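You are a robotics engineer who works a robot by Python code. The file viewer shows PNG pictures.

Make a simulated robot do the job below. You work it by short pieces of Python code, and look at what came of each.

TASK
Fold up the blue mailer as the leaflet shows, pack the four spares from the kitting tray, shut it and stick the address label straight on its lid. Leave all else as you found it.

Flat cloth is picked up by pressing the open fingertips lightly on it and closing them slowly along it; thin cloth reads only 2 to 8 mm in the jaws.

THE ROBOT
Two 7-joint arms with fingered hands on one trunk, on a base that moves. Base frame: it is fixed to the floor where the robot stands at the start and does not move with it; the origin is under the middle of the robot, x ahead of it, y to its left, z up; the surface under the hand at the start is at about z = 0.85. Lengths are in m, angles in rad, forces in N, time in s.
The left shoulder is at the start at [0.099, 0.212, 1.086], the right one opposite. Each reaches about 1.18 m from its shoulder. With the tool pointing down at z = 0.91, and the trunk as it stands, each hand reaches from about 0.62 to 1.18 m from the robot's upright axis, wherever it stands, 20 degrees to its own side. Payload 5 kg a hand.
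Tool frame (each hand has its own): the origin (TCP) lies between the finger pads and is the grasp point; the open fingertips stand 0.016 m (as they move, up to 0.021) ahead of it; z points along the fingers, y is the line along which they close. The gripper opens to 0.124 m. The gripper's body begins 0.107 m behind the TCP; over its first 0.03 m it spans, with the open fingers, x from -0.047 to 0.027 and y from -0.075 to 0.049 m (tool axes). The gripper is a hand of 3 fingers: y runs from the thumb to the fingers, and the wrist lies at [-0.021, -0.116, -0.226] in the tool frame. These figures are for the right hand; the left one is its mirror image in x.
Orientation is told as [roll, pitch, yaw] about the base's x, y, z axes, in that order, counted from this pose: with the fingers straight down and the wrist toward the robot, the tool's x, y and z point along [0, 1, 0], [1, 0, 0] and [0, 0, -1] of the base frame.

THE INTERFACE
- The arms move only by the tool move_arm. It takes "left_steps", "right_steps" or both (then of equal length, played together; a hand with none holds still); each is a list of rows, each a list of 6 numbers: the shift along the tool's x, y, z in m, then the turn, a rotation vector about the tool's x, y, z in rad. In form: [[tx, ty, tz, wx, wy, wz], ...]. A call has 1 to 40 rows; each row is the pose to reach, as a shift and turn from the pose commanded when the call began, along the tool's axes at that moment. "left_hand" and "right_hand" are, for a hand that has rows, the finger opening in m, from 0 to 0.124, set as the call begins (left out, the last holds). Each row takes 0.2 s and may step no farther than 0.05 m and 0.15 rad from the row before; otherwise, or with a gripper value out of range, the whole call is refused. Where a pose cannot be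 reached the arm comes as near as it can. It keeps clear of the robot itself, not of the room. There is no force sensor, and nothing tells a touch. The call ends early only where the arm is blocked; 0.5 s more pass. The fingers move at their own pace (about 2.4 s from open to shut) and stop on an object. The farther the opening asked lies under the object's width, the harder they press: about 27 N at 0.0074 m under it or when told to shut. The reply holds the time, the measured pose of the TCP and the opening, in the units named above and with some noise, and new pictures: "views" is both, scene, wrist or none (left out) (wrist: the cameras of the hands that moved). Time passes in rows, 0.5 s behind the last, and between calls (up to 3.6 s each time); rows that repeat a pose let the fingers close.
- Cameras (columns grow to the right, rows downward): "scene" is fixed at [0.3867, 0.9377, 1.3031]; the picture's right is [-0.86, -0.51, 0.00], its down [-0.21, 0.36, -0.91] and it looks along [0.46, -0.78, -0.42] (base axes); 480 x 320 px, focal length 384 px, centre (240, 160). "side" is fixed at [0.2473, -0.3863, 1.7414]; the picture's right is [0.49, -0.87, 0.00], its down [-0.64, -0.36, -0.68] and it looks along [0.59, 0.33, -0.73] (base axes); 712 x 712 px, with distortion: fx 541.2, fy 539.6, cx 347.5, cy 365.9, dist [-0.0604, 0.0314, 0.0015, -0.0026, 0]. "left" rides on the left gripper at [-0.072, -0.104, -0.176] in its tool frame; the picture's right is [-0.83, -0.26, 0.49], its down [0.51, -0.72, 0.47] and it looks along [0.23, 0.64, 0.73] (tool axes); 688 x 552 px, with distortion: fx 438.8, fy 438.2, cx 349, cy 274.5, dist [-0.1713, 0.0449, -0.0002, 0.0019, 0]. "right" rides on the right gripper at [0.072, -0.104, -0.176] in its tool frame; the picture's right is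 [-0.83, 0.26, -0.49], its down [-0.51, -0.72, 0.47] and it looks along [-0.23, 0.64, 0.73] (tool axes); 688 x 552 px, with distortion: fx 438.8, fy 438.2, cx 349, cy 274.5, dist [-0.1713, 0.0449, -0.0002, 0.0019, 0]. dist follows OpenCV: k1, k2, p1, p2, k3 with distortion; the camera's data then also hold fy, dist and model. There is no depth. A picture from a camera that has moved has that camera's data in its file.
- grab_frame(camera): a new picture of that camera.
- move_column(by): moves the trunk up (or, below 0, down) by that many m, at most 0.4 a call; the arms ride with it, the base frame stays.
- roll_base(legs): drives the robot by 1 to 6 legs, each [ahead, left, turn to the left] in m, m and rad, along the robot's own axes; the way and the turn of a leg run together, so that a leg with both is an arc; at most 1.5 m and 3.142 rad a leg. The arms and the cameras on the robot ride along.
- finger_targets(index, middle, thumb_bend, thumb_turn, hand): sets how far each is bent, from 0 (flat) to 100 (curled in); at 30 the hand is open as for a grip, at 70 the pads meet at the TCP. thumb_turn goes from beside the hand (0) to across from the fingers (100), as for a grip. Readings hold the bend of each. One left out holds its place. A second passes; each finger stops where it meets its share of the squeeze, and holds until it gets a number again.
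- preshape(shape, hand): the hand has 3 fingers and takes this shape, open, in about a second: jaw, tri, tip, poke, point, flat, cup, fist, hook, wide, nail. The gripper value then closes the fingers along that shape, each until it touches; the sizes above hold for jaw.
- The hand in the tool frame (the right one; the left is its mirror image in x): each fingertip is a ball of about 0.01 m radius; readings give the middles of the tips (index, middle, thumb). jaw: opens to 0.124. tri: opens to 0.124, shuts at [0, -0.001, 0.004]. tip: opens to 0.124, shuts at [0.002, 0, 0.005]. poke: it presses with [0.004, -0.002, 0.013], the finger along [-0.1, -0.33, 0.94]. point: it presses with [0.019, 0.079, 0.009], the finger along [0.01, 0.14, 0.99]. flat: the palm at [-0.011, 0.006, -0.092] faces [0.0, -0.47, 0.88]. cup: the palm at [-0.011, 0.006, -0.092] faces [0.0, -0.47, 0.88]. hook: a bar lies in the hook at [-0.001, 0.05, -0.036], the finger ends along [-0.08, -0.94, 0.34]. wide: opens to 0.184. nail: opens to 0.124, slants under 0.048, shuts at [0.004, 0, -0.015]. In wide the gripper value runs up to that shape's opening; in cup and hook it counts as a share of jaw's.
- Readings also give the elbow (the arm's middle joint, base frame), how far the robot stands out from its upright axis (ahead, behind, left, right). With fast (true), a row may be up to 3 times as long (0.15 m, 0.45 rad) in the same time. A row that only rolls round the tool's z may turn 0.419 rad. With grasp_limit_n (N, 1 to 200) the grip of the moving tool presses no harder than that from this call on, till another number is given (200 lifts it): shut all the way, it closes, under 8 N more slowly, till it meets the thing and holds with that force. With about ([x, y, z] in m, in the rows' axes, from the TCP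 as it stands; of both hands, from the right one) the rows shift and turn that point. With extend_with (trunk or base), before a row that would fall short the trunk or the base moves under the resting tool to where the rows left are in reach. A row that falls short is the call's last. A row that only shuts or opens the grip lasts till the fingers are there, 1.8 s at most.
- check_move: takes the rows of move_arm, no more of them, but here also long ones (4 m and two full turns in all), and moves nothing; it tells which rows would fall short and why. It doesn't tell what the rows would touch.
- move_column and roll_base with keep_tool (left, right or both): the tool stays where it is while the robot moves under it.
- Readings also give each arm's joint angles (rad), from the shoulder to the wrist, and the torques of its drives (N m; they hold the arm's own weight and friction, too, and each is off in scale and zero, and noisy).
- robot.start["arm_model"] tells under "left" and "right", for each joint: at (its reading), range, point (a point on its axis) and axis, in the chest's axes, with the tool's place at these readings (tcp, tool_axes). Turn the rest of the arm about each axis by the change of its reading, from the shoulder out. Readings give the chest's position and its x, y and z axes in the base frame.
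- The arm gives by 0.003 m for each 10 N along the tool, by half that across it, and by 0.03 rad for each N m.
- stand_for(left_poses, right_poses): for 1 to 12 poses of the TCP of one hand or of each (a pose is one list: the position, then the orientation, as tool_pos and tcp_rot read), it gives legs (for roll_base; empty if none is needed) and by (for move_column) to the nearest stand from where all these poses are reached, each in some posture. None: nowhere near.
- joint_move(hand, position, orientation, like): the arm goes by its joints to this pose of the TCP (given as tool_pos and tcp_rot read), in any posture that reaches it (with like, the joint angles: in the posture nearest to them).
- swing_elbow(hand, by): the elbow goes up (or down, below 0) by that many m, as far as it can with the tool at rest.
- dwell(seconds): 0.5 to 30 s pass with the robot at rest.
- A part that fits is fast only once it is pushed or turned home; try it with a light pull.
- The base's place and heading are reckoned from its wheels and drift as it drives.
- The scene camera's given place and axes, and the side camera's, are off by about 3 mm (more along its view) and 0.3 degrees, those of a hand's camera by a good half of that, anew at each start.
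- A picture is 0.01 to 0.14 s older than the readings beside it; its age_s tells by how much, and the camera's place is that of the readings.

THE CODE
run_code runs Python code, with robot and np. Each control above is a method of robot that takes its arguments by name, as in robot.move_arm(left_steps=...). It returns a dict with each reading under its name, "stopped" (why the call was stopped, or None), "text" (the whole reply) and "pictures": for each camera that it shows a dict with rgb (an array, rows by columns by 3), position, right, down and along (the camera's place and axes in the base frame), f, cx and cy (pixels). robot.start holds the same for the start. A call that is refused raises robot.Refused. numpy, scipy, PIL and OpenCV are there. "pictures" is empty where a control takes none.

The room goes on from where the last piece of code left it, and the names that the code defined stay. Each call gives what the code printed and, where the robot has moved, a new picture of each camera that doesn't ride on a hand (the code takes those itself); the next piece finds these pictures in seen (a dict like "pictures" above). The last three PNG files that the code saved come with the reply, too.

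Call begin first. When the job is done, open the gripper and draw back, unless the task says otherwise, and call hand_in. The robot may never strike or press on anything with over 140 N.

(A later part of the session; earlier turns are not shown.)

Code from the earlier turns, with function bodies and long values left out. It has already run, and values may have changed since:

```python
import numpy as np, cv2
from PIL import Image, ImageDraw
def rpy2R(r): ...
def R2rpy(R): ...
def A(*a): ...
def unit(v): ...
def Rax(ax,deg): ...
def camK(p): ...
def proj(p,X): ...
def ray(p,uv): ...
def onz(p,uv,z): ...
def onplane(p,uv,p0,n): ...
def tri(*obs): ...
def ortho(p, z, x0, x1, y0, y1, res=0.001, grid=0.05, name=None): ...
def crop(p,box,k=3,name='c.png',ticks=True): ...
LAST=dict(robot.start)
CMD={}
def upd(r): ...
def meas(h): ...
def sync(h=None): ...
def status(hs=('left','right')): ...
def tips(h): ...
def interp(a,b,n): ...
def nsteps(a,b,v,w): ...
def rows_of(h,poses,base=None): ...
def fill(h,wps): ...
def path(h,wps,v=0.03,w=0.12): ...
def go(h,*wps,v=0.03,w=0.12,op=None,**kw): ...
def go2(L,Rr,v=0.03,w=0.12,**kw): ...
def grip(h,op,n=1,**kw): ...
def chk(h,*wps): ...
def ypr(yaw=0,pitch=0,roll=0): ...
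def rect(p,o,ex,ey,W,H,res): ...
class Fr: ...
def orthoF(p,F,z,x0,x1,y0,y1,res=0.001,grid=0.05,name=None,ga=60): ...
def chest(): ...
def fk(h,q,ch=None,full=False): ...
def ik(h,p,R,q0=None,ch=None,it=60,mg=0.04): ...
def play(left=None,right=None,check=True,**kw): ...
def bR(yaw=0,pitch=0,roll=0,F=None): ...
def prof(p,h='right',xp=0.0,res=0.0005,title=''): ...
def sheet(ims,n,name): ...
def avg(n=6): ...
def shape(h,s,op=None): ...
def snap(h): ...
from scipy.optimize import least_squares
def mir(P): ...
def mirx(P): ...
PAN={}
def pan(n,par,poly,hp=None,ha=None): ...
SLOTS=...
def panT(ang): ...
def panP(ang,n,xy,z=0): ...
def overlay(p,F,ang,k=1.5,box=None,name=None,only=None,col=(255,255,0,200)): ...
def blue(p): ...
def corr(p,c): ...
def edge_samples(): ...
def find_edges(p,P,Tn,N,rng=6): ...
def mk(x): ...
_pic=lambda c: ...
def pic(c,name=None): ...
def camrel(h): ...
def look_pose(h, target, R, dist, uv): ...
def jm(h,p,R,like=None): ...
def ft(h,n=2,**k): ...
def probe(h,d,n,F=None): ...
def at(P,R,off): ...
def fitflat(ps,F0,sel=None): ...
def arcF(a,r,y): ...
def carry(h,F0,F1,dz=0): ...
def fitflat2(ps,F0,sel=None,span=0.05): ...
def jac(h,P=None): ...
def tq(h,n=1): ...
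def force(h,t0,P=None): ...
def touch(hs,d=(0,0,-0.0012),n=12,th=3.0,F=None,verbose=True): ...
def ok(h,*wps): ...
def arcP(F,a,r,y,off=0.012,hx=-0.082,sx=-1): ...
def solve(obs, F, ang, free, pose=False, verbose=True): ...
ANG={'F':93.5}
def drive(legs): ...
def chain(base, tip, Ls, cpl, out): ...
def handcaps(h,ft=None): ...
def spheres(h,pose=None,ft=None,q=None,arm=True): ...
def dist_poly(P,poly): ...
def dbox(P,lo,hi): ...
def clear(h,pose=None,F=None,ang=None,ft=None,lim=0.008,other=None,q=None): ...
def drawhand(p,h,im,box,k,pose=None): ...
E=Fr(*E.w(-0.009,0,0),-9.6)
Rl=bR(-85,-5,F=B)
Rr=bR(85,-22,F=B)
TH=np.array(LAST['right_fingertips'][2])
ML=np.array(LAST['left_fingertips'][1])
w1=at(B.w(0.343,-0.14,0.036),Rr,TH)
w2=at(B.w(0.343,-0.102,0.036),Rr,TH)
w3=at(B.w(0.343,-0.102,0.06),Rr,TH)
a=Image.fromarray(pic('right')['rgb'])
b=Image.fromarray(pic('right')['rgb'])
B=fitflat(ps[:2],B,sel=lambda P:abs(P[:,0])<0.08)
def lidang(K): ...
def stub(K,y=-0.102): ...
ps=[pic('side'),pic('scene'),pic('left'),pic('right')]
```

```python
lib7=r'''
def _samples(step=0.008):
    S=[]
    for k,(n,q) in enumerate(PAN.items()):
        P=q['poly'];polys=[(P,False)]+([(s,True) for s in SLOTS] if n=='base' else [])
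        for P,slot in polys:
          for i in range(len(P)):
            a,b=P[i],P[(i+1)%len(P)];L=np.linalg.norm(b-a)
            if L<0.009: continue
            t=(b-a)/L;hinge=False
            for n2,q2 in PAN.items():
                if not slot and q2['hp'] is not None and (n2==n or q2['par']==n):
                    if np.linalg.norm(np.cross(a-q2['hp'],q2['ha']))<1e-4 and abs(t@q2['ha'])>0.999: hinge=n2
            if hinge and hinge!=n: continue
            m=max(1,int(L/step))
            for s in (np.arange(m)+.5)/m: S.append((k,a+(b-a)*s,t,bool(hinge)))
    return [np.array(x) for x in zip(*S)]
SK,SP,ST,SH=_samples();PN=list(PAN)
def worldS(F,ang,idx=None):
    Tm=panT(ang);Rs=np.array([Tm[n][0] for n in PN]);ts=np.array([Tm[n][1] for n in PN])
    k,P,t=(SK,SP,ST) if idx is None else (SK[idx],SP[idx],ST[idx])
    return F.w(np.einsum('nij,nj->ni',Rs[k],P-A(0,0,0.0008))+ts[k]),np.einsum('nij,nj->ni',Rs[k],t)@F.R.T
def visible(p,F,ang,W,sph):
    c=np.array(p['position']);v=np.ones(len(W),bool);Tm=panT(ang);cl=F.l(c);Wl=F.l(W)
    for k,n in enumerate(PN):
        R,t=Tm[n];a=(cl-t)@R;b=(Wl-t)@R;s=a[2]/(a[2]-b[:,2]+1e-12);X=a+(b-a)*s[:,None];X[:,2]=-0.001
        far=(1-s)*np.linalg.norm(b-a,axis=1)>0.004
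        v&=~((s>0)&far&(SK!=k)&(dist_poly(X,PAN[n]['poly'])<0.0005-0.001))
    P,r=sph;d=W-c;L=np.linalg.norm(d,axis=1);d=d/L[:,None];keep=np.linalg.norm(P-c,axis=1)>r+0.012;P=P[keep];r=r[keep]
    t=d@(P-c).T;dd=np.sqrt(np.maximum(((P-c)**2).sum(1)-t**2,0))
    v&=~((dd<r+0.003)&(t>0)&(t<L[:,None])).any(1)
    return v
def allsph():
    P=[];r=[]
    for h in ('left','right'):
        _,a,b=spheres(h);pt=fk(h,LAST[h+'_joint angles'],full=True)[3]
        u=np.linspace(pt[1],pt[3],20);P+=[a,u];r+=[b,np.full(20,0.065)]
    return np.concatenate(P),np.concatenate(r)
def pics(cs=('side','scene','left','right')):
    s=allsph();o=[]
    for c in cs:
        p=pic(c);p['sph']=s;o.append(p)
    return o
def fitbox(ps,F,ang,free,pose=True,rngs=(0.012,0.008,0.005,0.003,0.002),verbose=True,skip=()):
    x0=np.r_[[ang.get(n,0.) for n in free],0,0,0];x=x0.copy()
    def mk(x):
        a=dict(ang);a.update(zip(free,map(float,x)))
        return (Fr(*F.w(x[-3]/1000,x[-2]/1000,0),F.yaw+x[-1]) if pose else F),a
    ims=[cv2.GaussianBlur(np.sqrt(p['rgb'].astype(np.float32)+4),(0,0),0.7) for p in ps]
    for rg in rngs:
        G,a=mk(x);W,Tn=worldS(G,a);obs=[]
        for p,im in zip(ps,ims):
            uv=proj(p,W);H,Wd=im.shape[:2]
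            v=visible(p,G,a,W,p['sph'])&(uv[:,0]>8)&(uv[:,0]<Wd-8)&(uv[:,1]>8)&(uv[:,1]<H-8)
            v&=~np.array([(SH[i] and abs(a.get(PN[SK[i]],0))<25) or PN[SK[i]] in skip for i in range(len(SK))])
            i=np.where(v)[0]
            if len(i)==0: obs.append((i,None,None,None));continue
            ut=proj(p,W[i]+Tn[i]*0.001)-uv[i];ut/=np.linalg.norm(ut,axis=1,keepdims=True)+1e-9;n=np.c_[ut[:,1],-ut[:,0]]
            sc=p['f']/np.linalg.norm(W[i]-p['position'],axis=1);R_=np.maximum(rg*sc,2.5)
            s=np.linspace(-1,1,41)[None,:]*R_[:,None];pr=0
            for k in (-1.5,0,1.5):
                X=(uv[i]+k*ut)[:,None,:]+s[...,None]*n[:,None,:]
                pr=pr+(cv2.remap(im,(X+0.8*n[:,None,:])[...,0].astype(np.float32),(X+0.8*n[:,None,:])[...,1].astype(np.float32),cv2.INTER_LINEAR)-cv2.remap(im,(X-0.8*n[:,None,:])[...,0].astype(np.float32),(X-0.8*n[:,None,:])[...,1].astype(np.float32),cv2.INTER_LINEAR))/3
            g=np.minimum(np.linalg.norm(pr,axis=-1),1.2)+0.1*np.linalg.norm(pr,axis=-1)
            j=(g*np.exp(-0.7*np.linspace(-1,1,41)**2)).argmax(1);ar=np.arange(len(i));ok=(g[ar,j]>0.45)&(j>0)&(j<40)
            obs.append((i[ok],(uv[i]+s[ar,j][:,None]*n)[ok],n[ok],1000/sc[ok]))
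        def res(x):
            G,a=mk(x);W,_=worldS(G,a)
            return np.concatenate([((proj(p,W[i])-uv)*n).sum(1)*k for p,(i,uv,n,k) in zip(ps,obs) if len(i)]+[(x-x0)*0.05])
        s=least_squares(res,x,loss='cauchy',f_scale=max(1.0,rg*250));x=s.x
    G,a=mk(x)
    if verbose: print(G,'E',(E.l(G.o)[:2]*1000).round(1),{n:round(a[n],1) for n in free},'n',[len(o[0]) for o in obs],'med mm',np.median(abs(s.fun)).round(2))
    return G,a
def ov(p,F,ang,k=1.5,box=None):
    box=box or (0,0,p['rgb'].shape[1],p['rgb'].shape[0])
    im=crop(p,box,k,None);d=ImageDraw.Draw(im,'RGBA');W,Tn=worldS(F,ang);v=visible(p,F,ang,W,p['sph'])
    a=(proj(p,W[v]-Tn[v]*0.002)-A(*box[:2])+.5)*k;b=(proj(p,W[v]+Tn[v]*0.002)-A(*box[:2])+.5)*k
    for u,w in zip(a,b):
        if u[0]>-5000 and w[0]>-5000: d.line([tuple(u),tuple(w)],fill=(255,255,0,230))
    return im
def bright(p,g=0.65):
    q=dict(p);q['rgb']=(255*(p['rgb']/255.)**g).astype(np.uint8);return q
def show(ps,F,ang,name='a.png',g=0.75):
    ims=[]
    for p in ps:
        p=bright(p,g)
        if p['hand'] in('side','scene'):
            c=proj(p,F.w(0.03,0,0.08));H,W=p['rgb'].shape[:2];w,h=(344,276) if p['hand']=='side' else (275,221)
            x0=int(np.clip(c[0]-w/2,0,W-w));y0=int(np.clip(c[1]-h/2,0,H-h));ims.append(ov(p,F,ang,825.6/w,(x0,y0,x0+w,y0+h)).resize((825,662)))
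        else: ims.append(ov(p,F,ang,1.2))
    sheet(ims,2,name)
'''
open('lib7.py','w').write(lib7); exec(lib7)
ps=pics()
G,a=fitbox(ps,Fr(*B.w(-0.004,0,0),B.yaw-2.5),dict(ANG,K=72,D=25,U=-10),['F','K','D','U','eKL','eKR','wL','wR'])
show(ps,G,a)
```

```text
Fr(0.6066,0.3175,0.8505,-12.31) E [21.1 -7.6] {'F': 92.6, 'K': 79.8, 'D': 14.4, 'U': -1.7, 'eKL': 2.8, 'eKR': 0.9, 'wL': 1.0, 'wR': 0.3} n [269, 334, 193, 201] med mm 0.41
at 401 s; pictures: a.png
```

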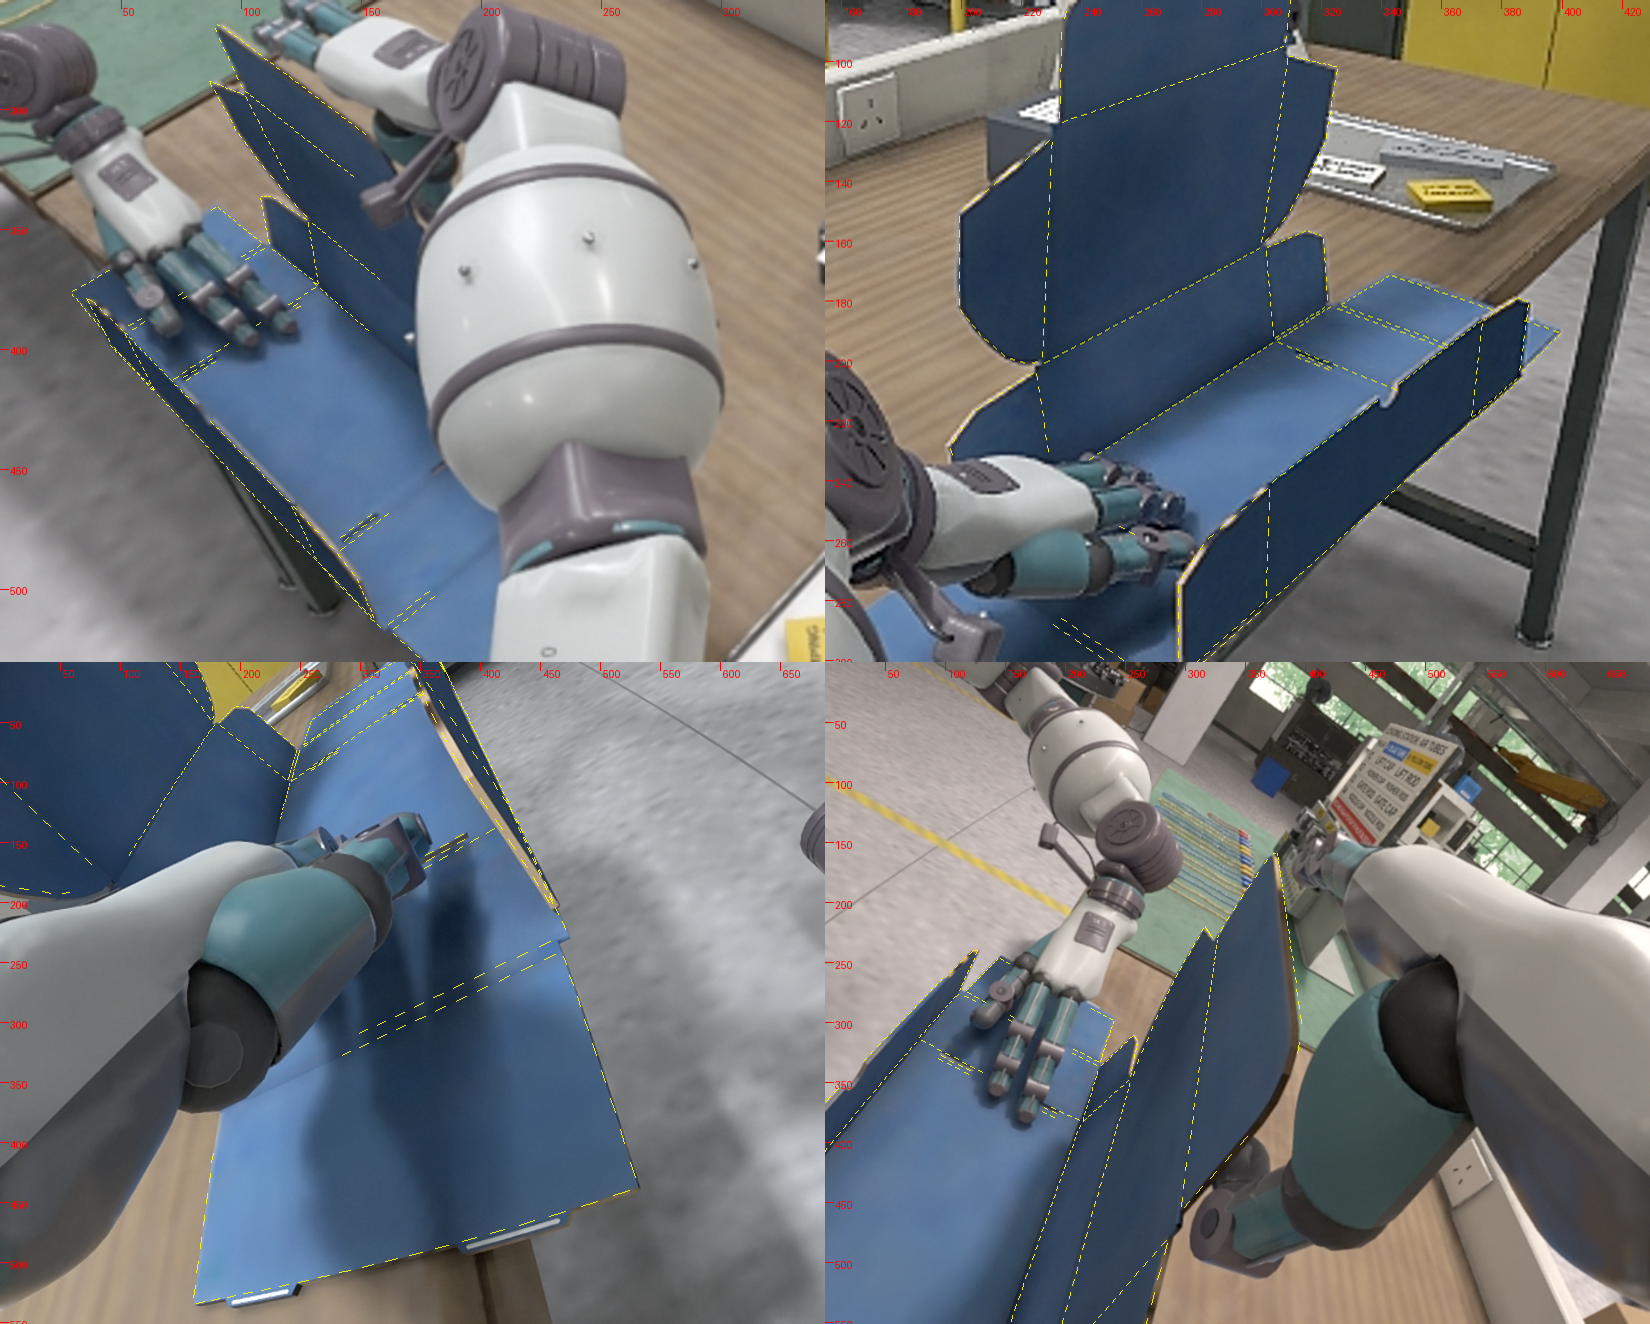

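```python
B,ANG=G,a
Rr=CMD['right'][1]
P=B.l(CMD['right'][0]+Rr@TH);Rm,tm=panT(ANG)['U'];print(P,(P-tm)@Rm)
def lidang(K): return dict(ANG,K=K,D=14.5,U=-1)
def stub(K,y=-0.102): 
    P=panP(lidang(K),'U',(0.340,y),-0.0125);return at(B.w(P),Rr,TH)
for K in (100,115,125,138):
    print(K,'R',clear('right',stub(K),B,lidang(K),other=spheres('left')),'  L',clear('left',None,B,lidang(K),lim=0.008))
play(right=[stub(K) for K in np.arange(80,116.1,1.5)])
ps=pics();B,ANG=fitbox(ps,B,lidang(115),['F','K','D','U']);show(ps,B,ANG)
play(right=[stub(K) for K in np.arange(114,66,-1.5)])
ps=pics();B,ANG=fitbox(ps,B,dict(ANG,K=75,D=3),['F','K','D','U'],rngs=(0.02,0.012,0.008,0.005,0.003,0.002));show(ps,B,ANG,'b.png')
```

```text
[ 0.1001 -0.1006  0.2606] [ 0.3416 -0.1006 -0.0164]
100 R D:t3 8 | U:t2 6,t3 -0   L table:i3 4,m3 -1 | base:i3 2,m3 -3
115 R D:t3 8 | U:t2 7,t3 0   L table:i3 4,m3 -1 | base:i3 2,m3 -3
125 R D:t3 8 | U:t2 7,t3 0   L table:i3 4,m3 -1 | base:i3 2,m3 -3 | eKL:m1 2
138 R D:t3 8 | U:t2 7,t3 0   L table:i3 4,m3 -1 | base:i3 2,m3 -3 | K:m2 5 | eKL:m1 -12,m2 -3 | wL:i1 2,i2 6
right p [0.5409 0.2671 1.0668] rpy [ -0.1 -22.1  75.3] err mm [1.2 1.3 1. ] deg [ 0.1 -0.1  0. ] op 0.1383 bend [0.0, 0.0, 36.0, 100.0] q [ 2.25  1.25 -1.56  2.4   2.19 -0.69 -0.59]
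Fr(0.6069,0.3176,0.8505,-12.24) E [21.3 -7.4] {'F': 94.5, 'K': 118.3, 'D': 11.5, 'U': -1.5} n [101, 317, 191, 178] med mm 0.4
right p [0.7445 0.2225 1.0994] rpy [  0.1 -22.1  75.3] err mm [0.3 1.  1. ] deg [0.1 0.  0.1] op 0.1383 bend [0.0, 0.0, 36.0, 100.0] q [ 2.19  0.97 -1.49  1.84  2.36 -0.9  -0.85]
Fr(0.6065,0.3172,0.8505,-12.34) E [21.  -7.9] {'F': 92.6, 'K': 79.7, 'D': 1.0, 'U': -0.6} n [283, 334, 193, 199] med mm 0.38
at 414 s; pictures: scene, side, a.png, b.png
```

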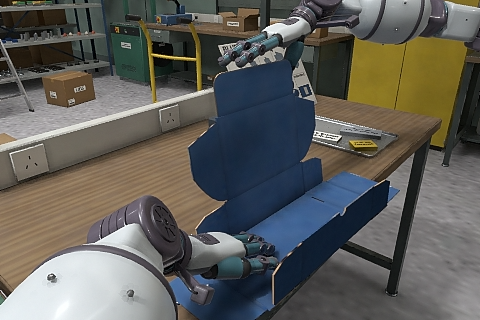

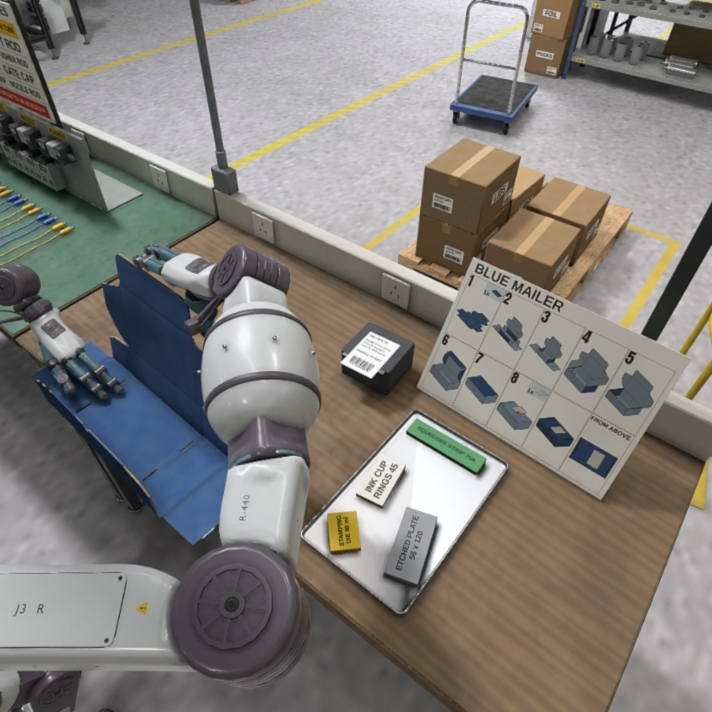

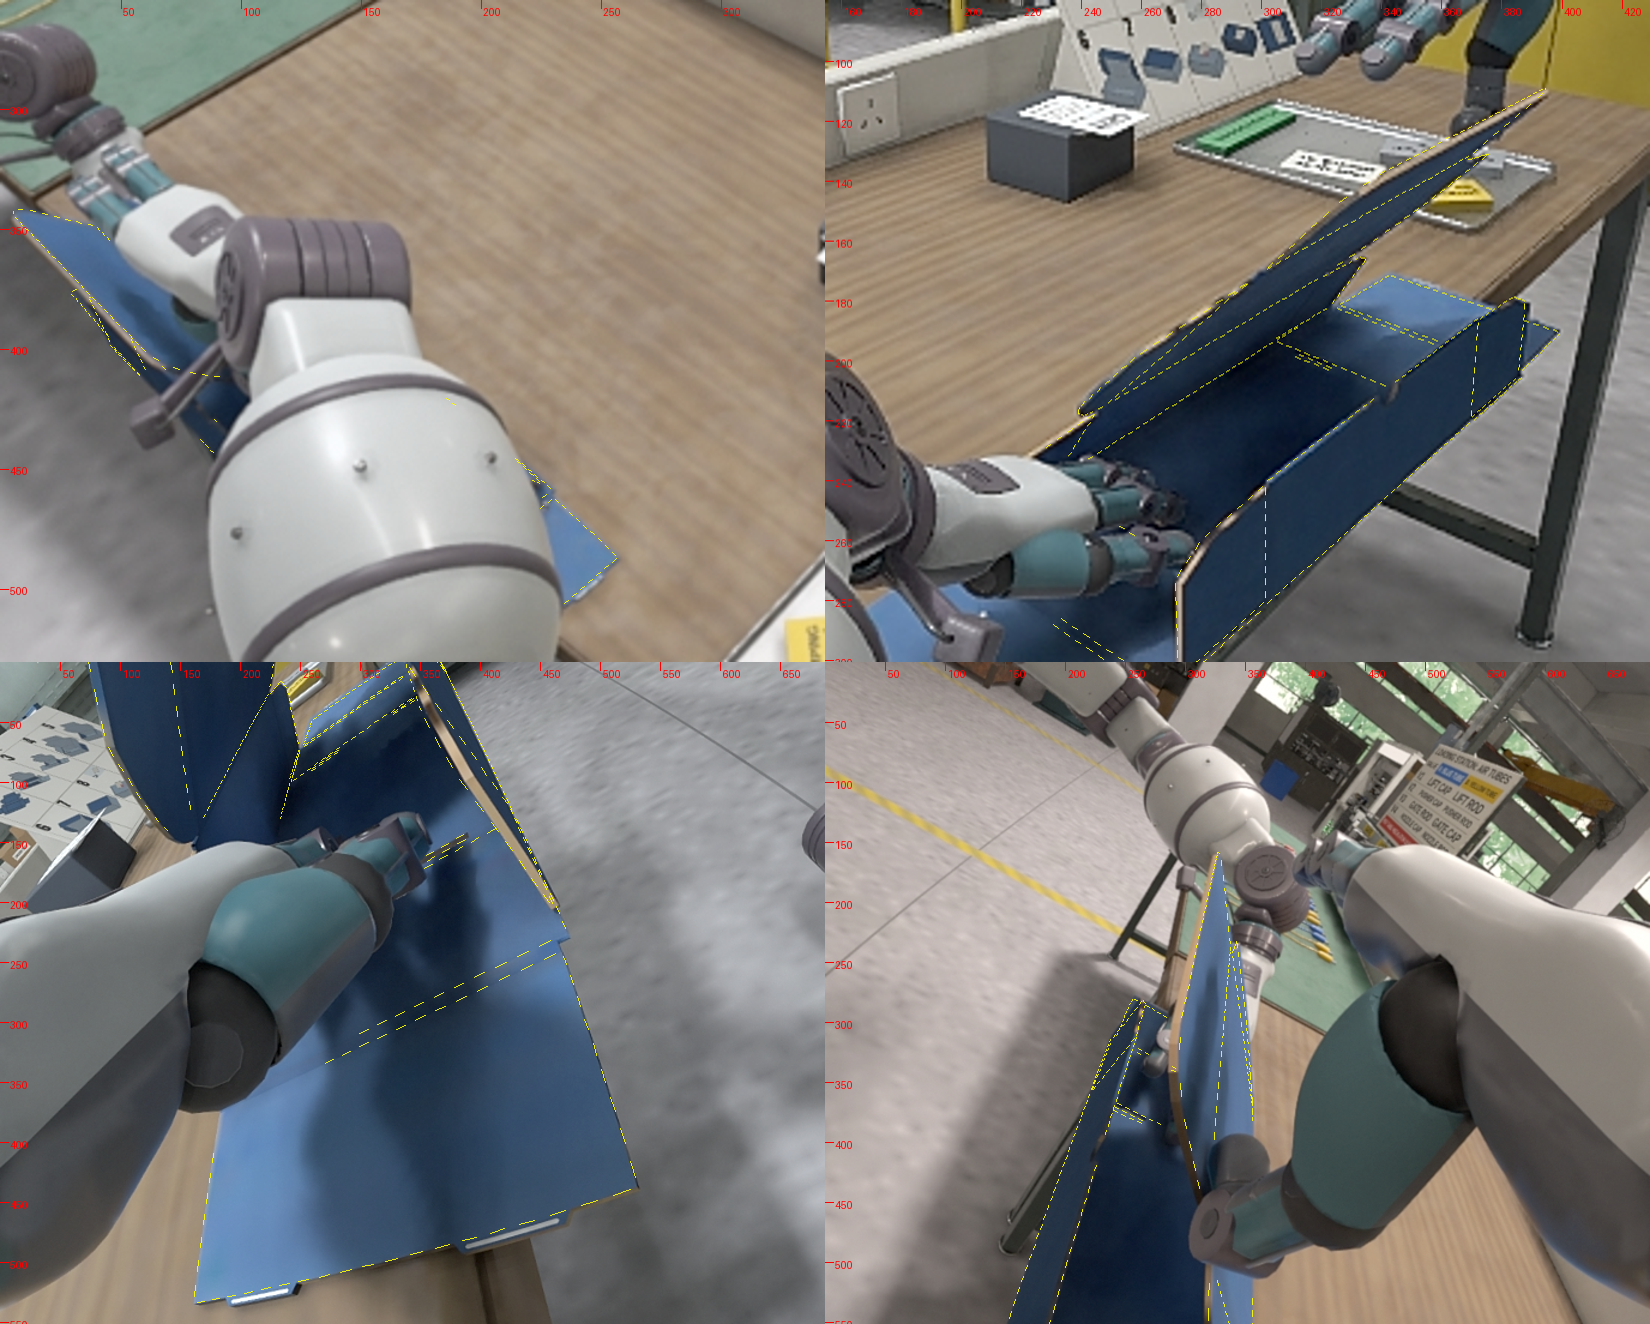

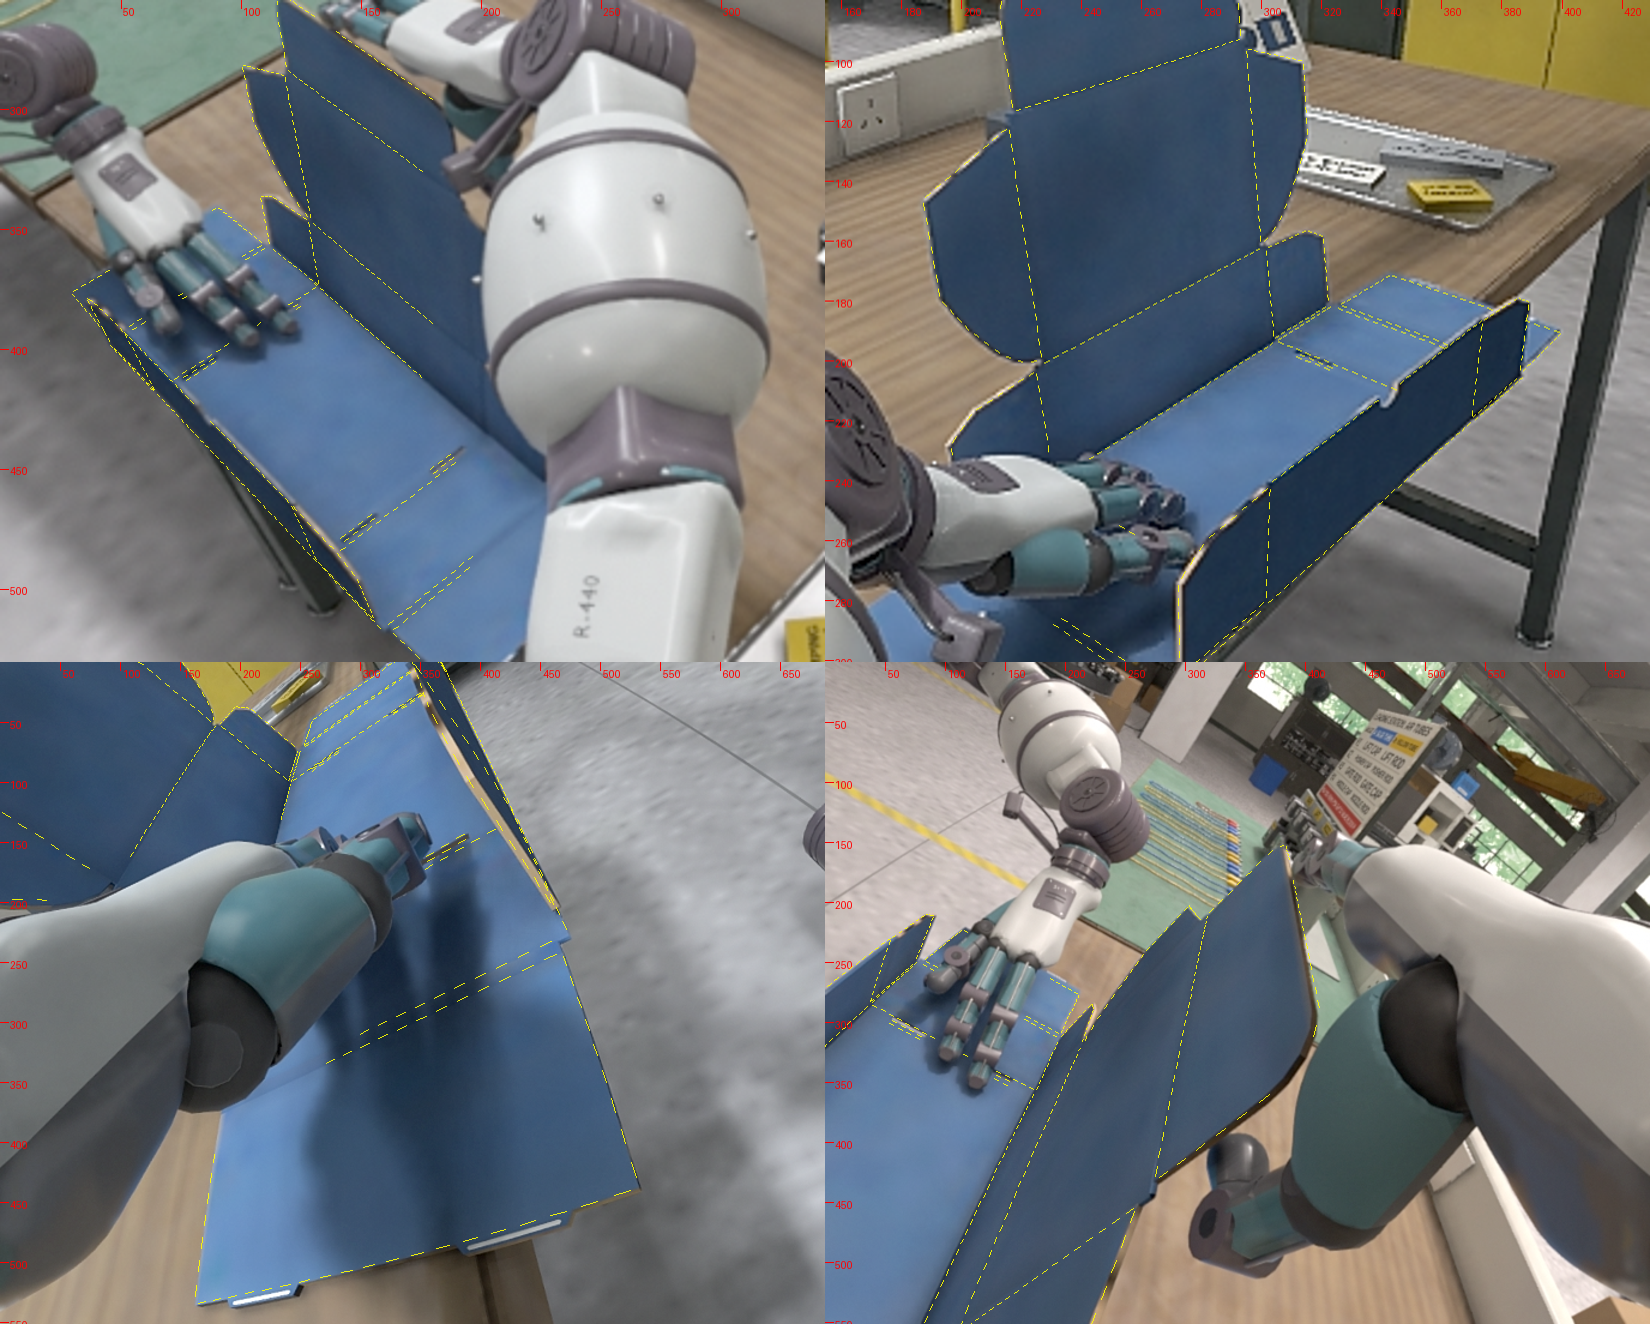

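```python
play(right=[stub(K) for K in list(np.arange(69,125.1,2))+[125.5,125.5]])
ps=pics();_,a=fitbox(ps,B,dict(lidang(128),D=11),['F','K','D','U'])
play(right=[stub(K) for K in np.arange(124,69,-2)])
ps=pics();B,ANG=fitbox(ps,B,dict(ANG,K=88,D=2),['F','K','D','U','eKL','eKR'],rngs=(0.02,0.012,0.008,0.005,0.003,0.002));show(ps,B,ANG,'b.png')
```

```text
right p [0.507  0.275  1.0396] rpy [ -0.1 -22.1  75.3] err mm [0.3 2.2 0. ] deg [ 0.1 -0.1  0. ] op 0.1383 bend [0.0, 0.0, 36.0, 100.0] q [ 2.2   1.3  -1.59  2.48  2.12 -0.64 -0.57]
Fr(0.6063,0.3164,0.8505,-12.25) E [20.9 -8.7] {'F': 94.0, 'K': 128.2, 'D': 10.9, 'U': -1.7} n [118, 253, 177, 119] med mm 0.38
right p [0.7339 0.2245 1.1027] rpy [  0.1 -22.1  75.3] err mm [1.  1.2 1.6] deg [0.1 0.  0.1] op 0.1383 bend [0.0, 0.0, 36.0, 100.0] q [ 2.23  0.99 -1.51  1.87  2.37 -0.89 -0.83]
Fr(0.6070,0.3176,0.8505,-12.40) E [21.4 -7.5] {'F': 92.3, 'K': 95.9, 'D': -0.1, 'U': -33.3, 'eKL': 0.4, 'eKR': 0.3} n [277, 327, 191, 139] med mm 0.47
at 427 s; pictures: scene, side, b.png
```

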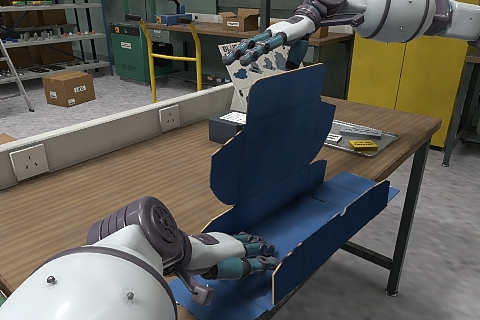

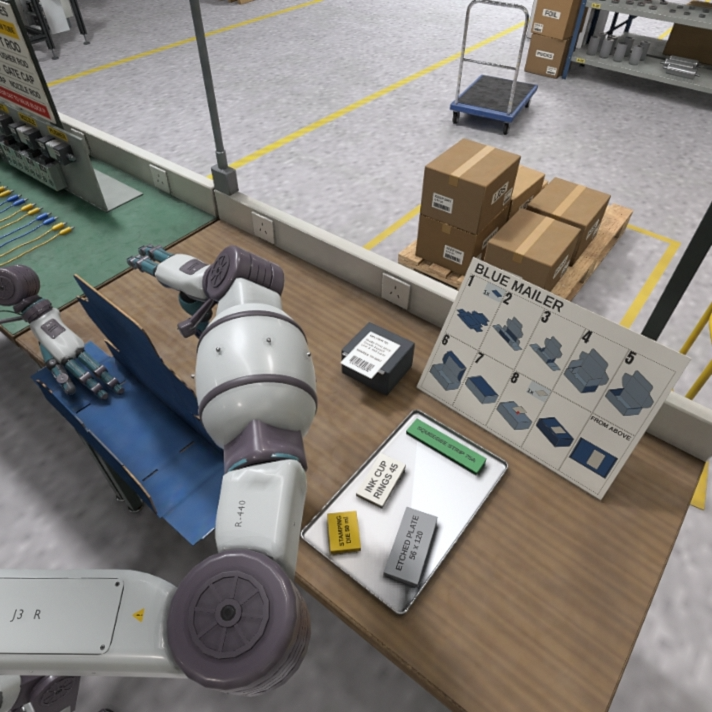

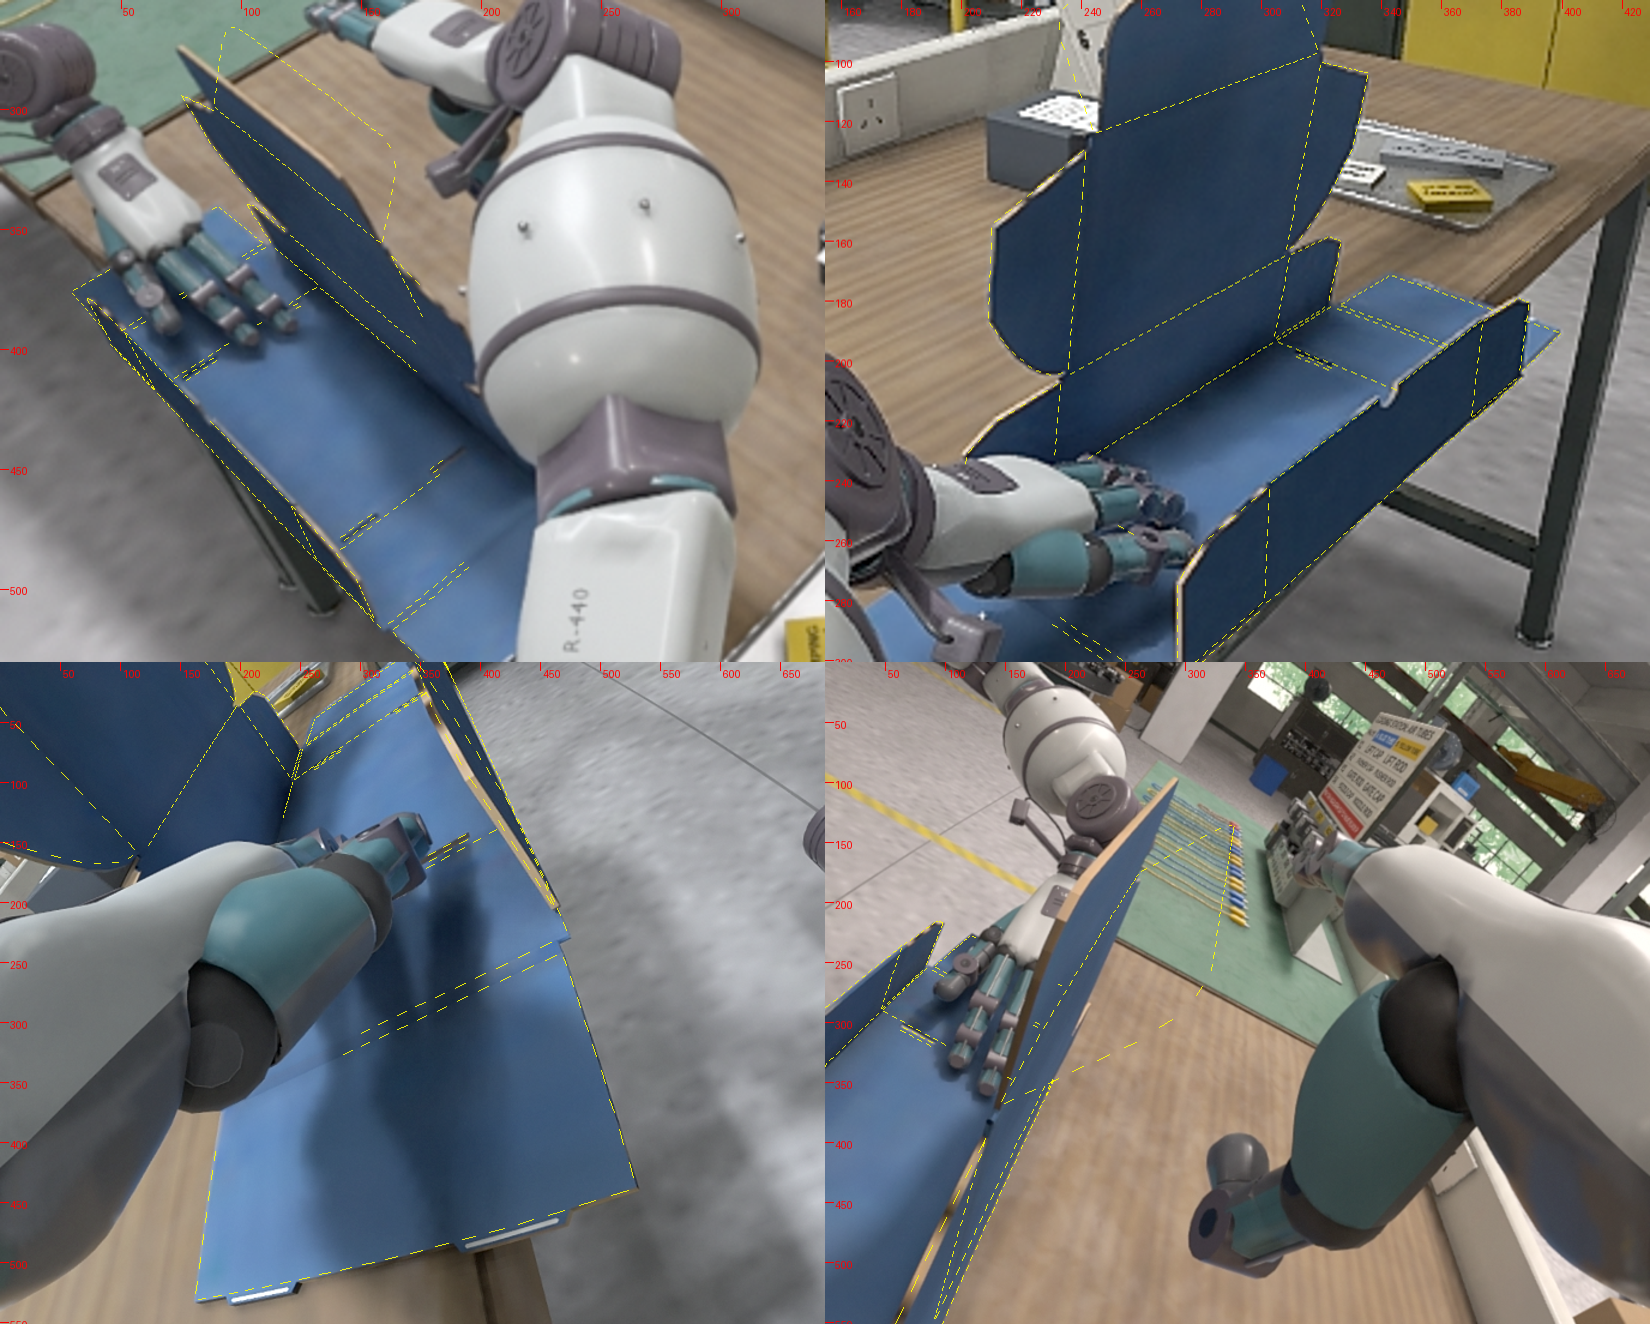

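```python
ANG['U']=0;ANG['D']=0
def stubf(K,D,y=-0.102):
    return at(B.w(panP(dict(ANG,K=K,D=D,U=0),'U',(0.345,y),+0.0105)),Rr,TH)
go('right',CMD['right'][0]+B.R@A(0,-0.035,0),stubf(100,0,-0.137),stubf(100,0),v=0.015)
play(right=[stubf(K,max(-11,(K-96)*0.35)) for K in np.arange(99,61.9,-1.5)])
ps=pics();_,a=fitbox(ps,B,dict(ANG,K=62,D=-11),['F','K','D'])
play(right=[stubf(K,min(0,max(-11,(K-96)*0.35))) for K in np.arange(63,101,2)])
ps=pics();B,ANG=fitbox(ps,B,dict(ANG,K=92,D=0),['F','K','D'],rngs=(0.016,0.012,0.008,0.005,0.003,0.002));show(ps,B,ANG,'b.png')
```

```text
right p [0.6227 0.2499 1.1087] rpy [  0.1 -22.1  75.2] err mm [0.1 2.1 1.3] deg [ 0.1  0.  -0. ] op 0.1383 bend [0.0, 0.0, 36.0, 100.0] q [ 2.24  1.14 -1.49  2.17  2.29 -0.8  -0.66]
right p [0.815  0.2062 1.0714] rpy [  0.1 -22.1  75.2] err mm [ 0.4  0.6 -0.9] deg [ 0.1  0.  -0. ] op 0.1383 bend [0.0, 0.0, 36.0, 100.0] q [ 2.13  0.87 -1.47  1.63  2.38 -0.96 -0.96]
Fr(0.6063,0.3163,0.8505,-12.37) E [20.9 -8.9] {'F': 92.5, 'K': 57.9, 'D': -4.3} n [282, 330, 211, 143] med mm 0.36
right p [0.6273 0.2483 1.1088] rpy [ -0.1 -22.1  75.2] err mm [0.3 1.4 0.4] deg [ 0.1 -0.1 -0.1] op 0.1383 bend [0.0, 0.0, 36.0, 100.0] q [ 2.26  1.13 -1.5   2.16  2.3  -0.8  -0.68]
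Fr(0.6064,0.3162,0.8505,-12.32) E [21.1 -9. ] {'F': 92.6, 'K': 70.7, 'D': 30.0} n [118, 291, 188, 186] med mm 0.46
at 440 s; pictures: scene, side, b.png
```

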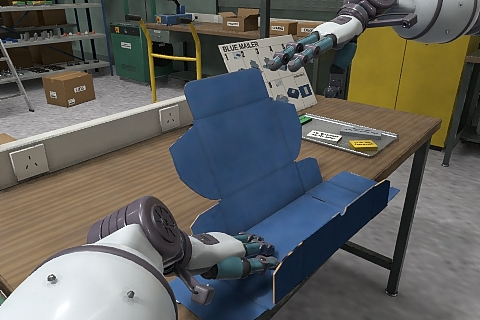

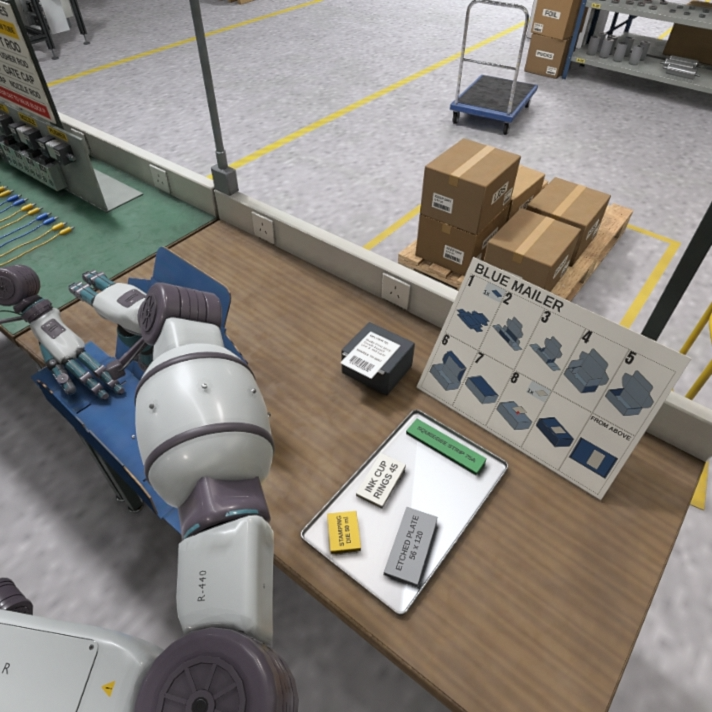

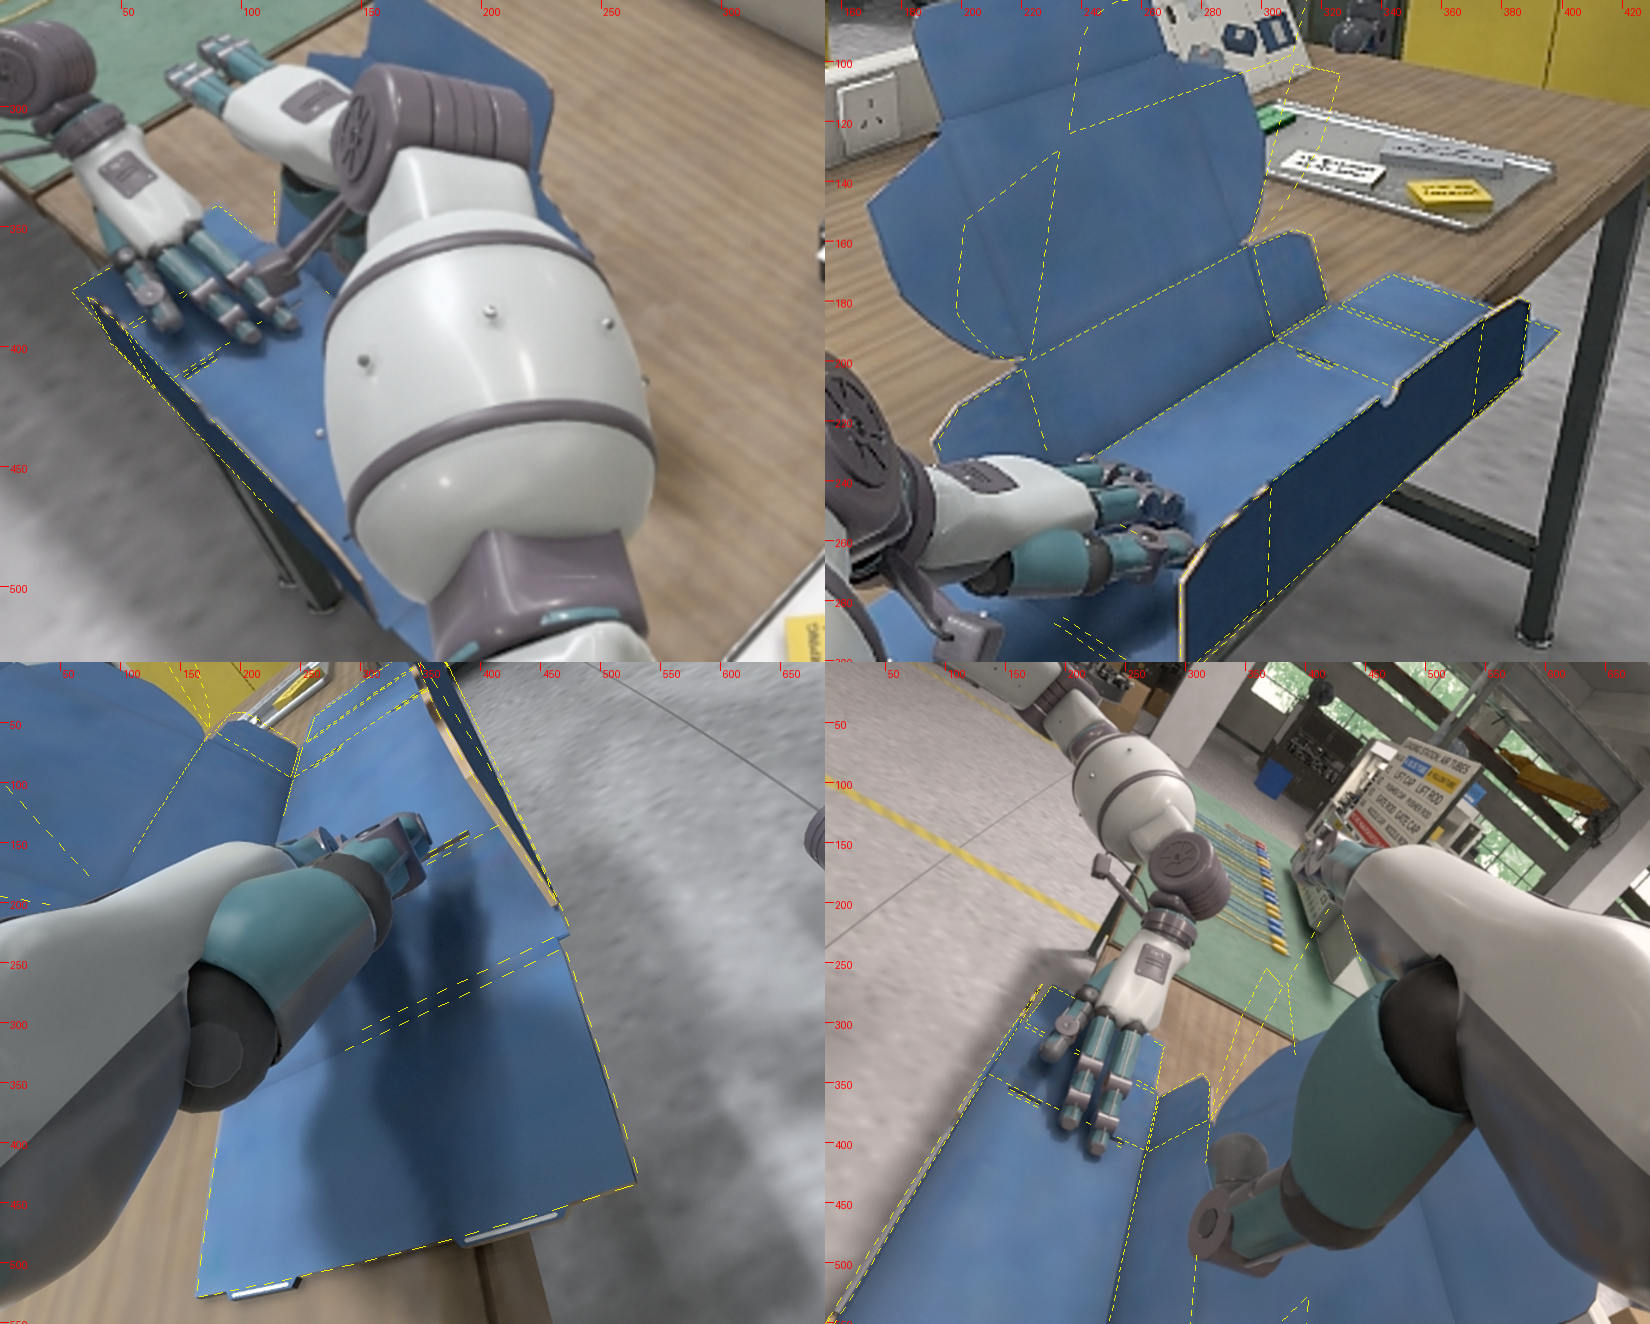

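```python
ANG.update(K=71,D=-1,U=0,eKL=0,eKR=0)
B,ANG=fitbox(ps,B,ANG,['F','K','D'])
go('right',stubf(100,0,-0.14),stub(52,-0.14),stub(52),v=0.02)
play(right=[stub(K) for K in list(np.arange(54,121.1,2))+[121.3,121.3]])
ps=pics();_,a=fitbox(ps,B,dict(lidang(124),D=11),['F','K','D'])
play(right=[stub(K) for K in np.arange(120,69,-2)])
ps=pics();B,ANG=fitbox(ps,B,dict(ANG,K=89,D=0),['F','K','D'],rngs=(0.016,0.012,0.008,0.005,0.003,0.002));show(ps,B,ANG,'b.png')
```

```text
Fr(0.6063,0.3164,0.8505,-12.27) E [20.9 -8.8] {'F': 92.8, 'K': 66.3, 'D': -2.9} n [161, 333, 195, 182] med mm 0.42
right p [0.8065 0.2077 1.0716] rpy [  0.1 -22.1  75.2] err mm [0.6 1.  0.5] deg [ 0.1  0.  -0. ] op 0.1383 bend [0.0, 0.0, 36.0, 100.0] q [ 2.17  0.89 -1.51  1.66  2.4  -0.95 -0.96]
right p [0.5211 0.2688 1.0536] rpy [  0.  -21.9  75.3] err mm [0.5 0.1 1.8] deg [-0.1  0.   0.1] op 0.1383 bend [0.0, 0.0, 36.0, 100.0] q [ 2.24  1.28 -1.58  2.44  2.17 -0.67 -0.59]
Fr(0.6054,0.3145,0.8505,-12.75) E [ 20.4 -10.7] {'F': 94.4, 'K': 125.7, 'D': 8.5} n [100, 314, 183, 160] med mm 0.39
right p [0.7327 0.223  1.1034] rpy [ -0.1 -22.1  75.2] err mm [-0.2  0.5  2.3] deg [ 0.  -0.1 -0.1] op 0.1383 bend [0.0, 0.0, 36.0, 100.0] q [ 2.24  0.99 -1.51  1.87  2.37 -0.89 -0.83]
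Fr(0.6036,0.3124,0.8505,-13.40) E [ 19.  -13.1] {'F': 92.3, 'K': 93.6, 'D': -4.3} n [265, 324, 179, 104] med mm 0.51
at 457 s; pictures: scene, side, b.png
```

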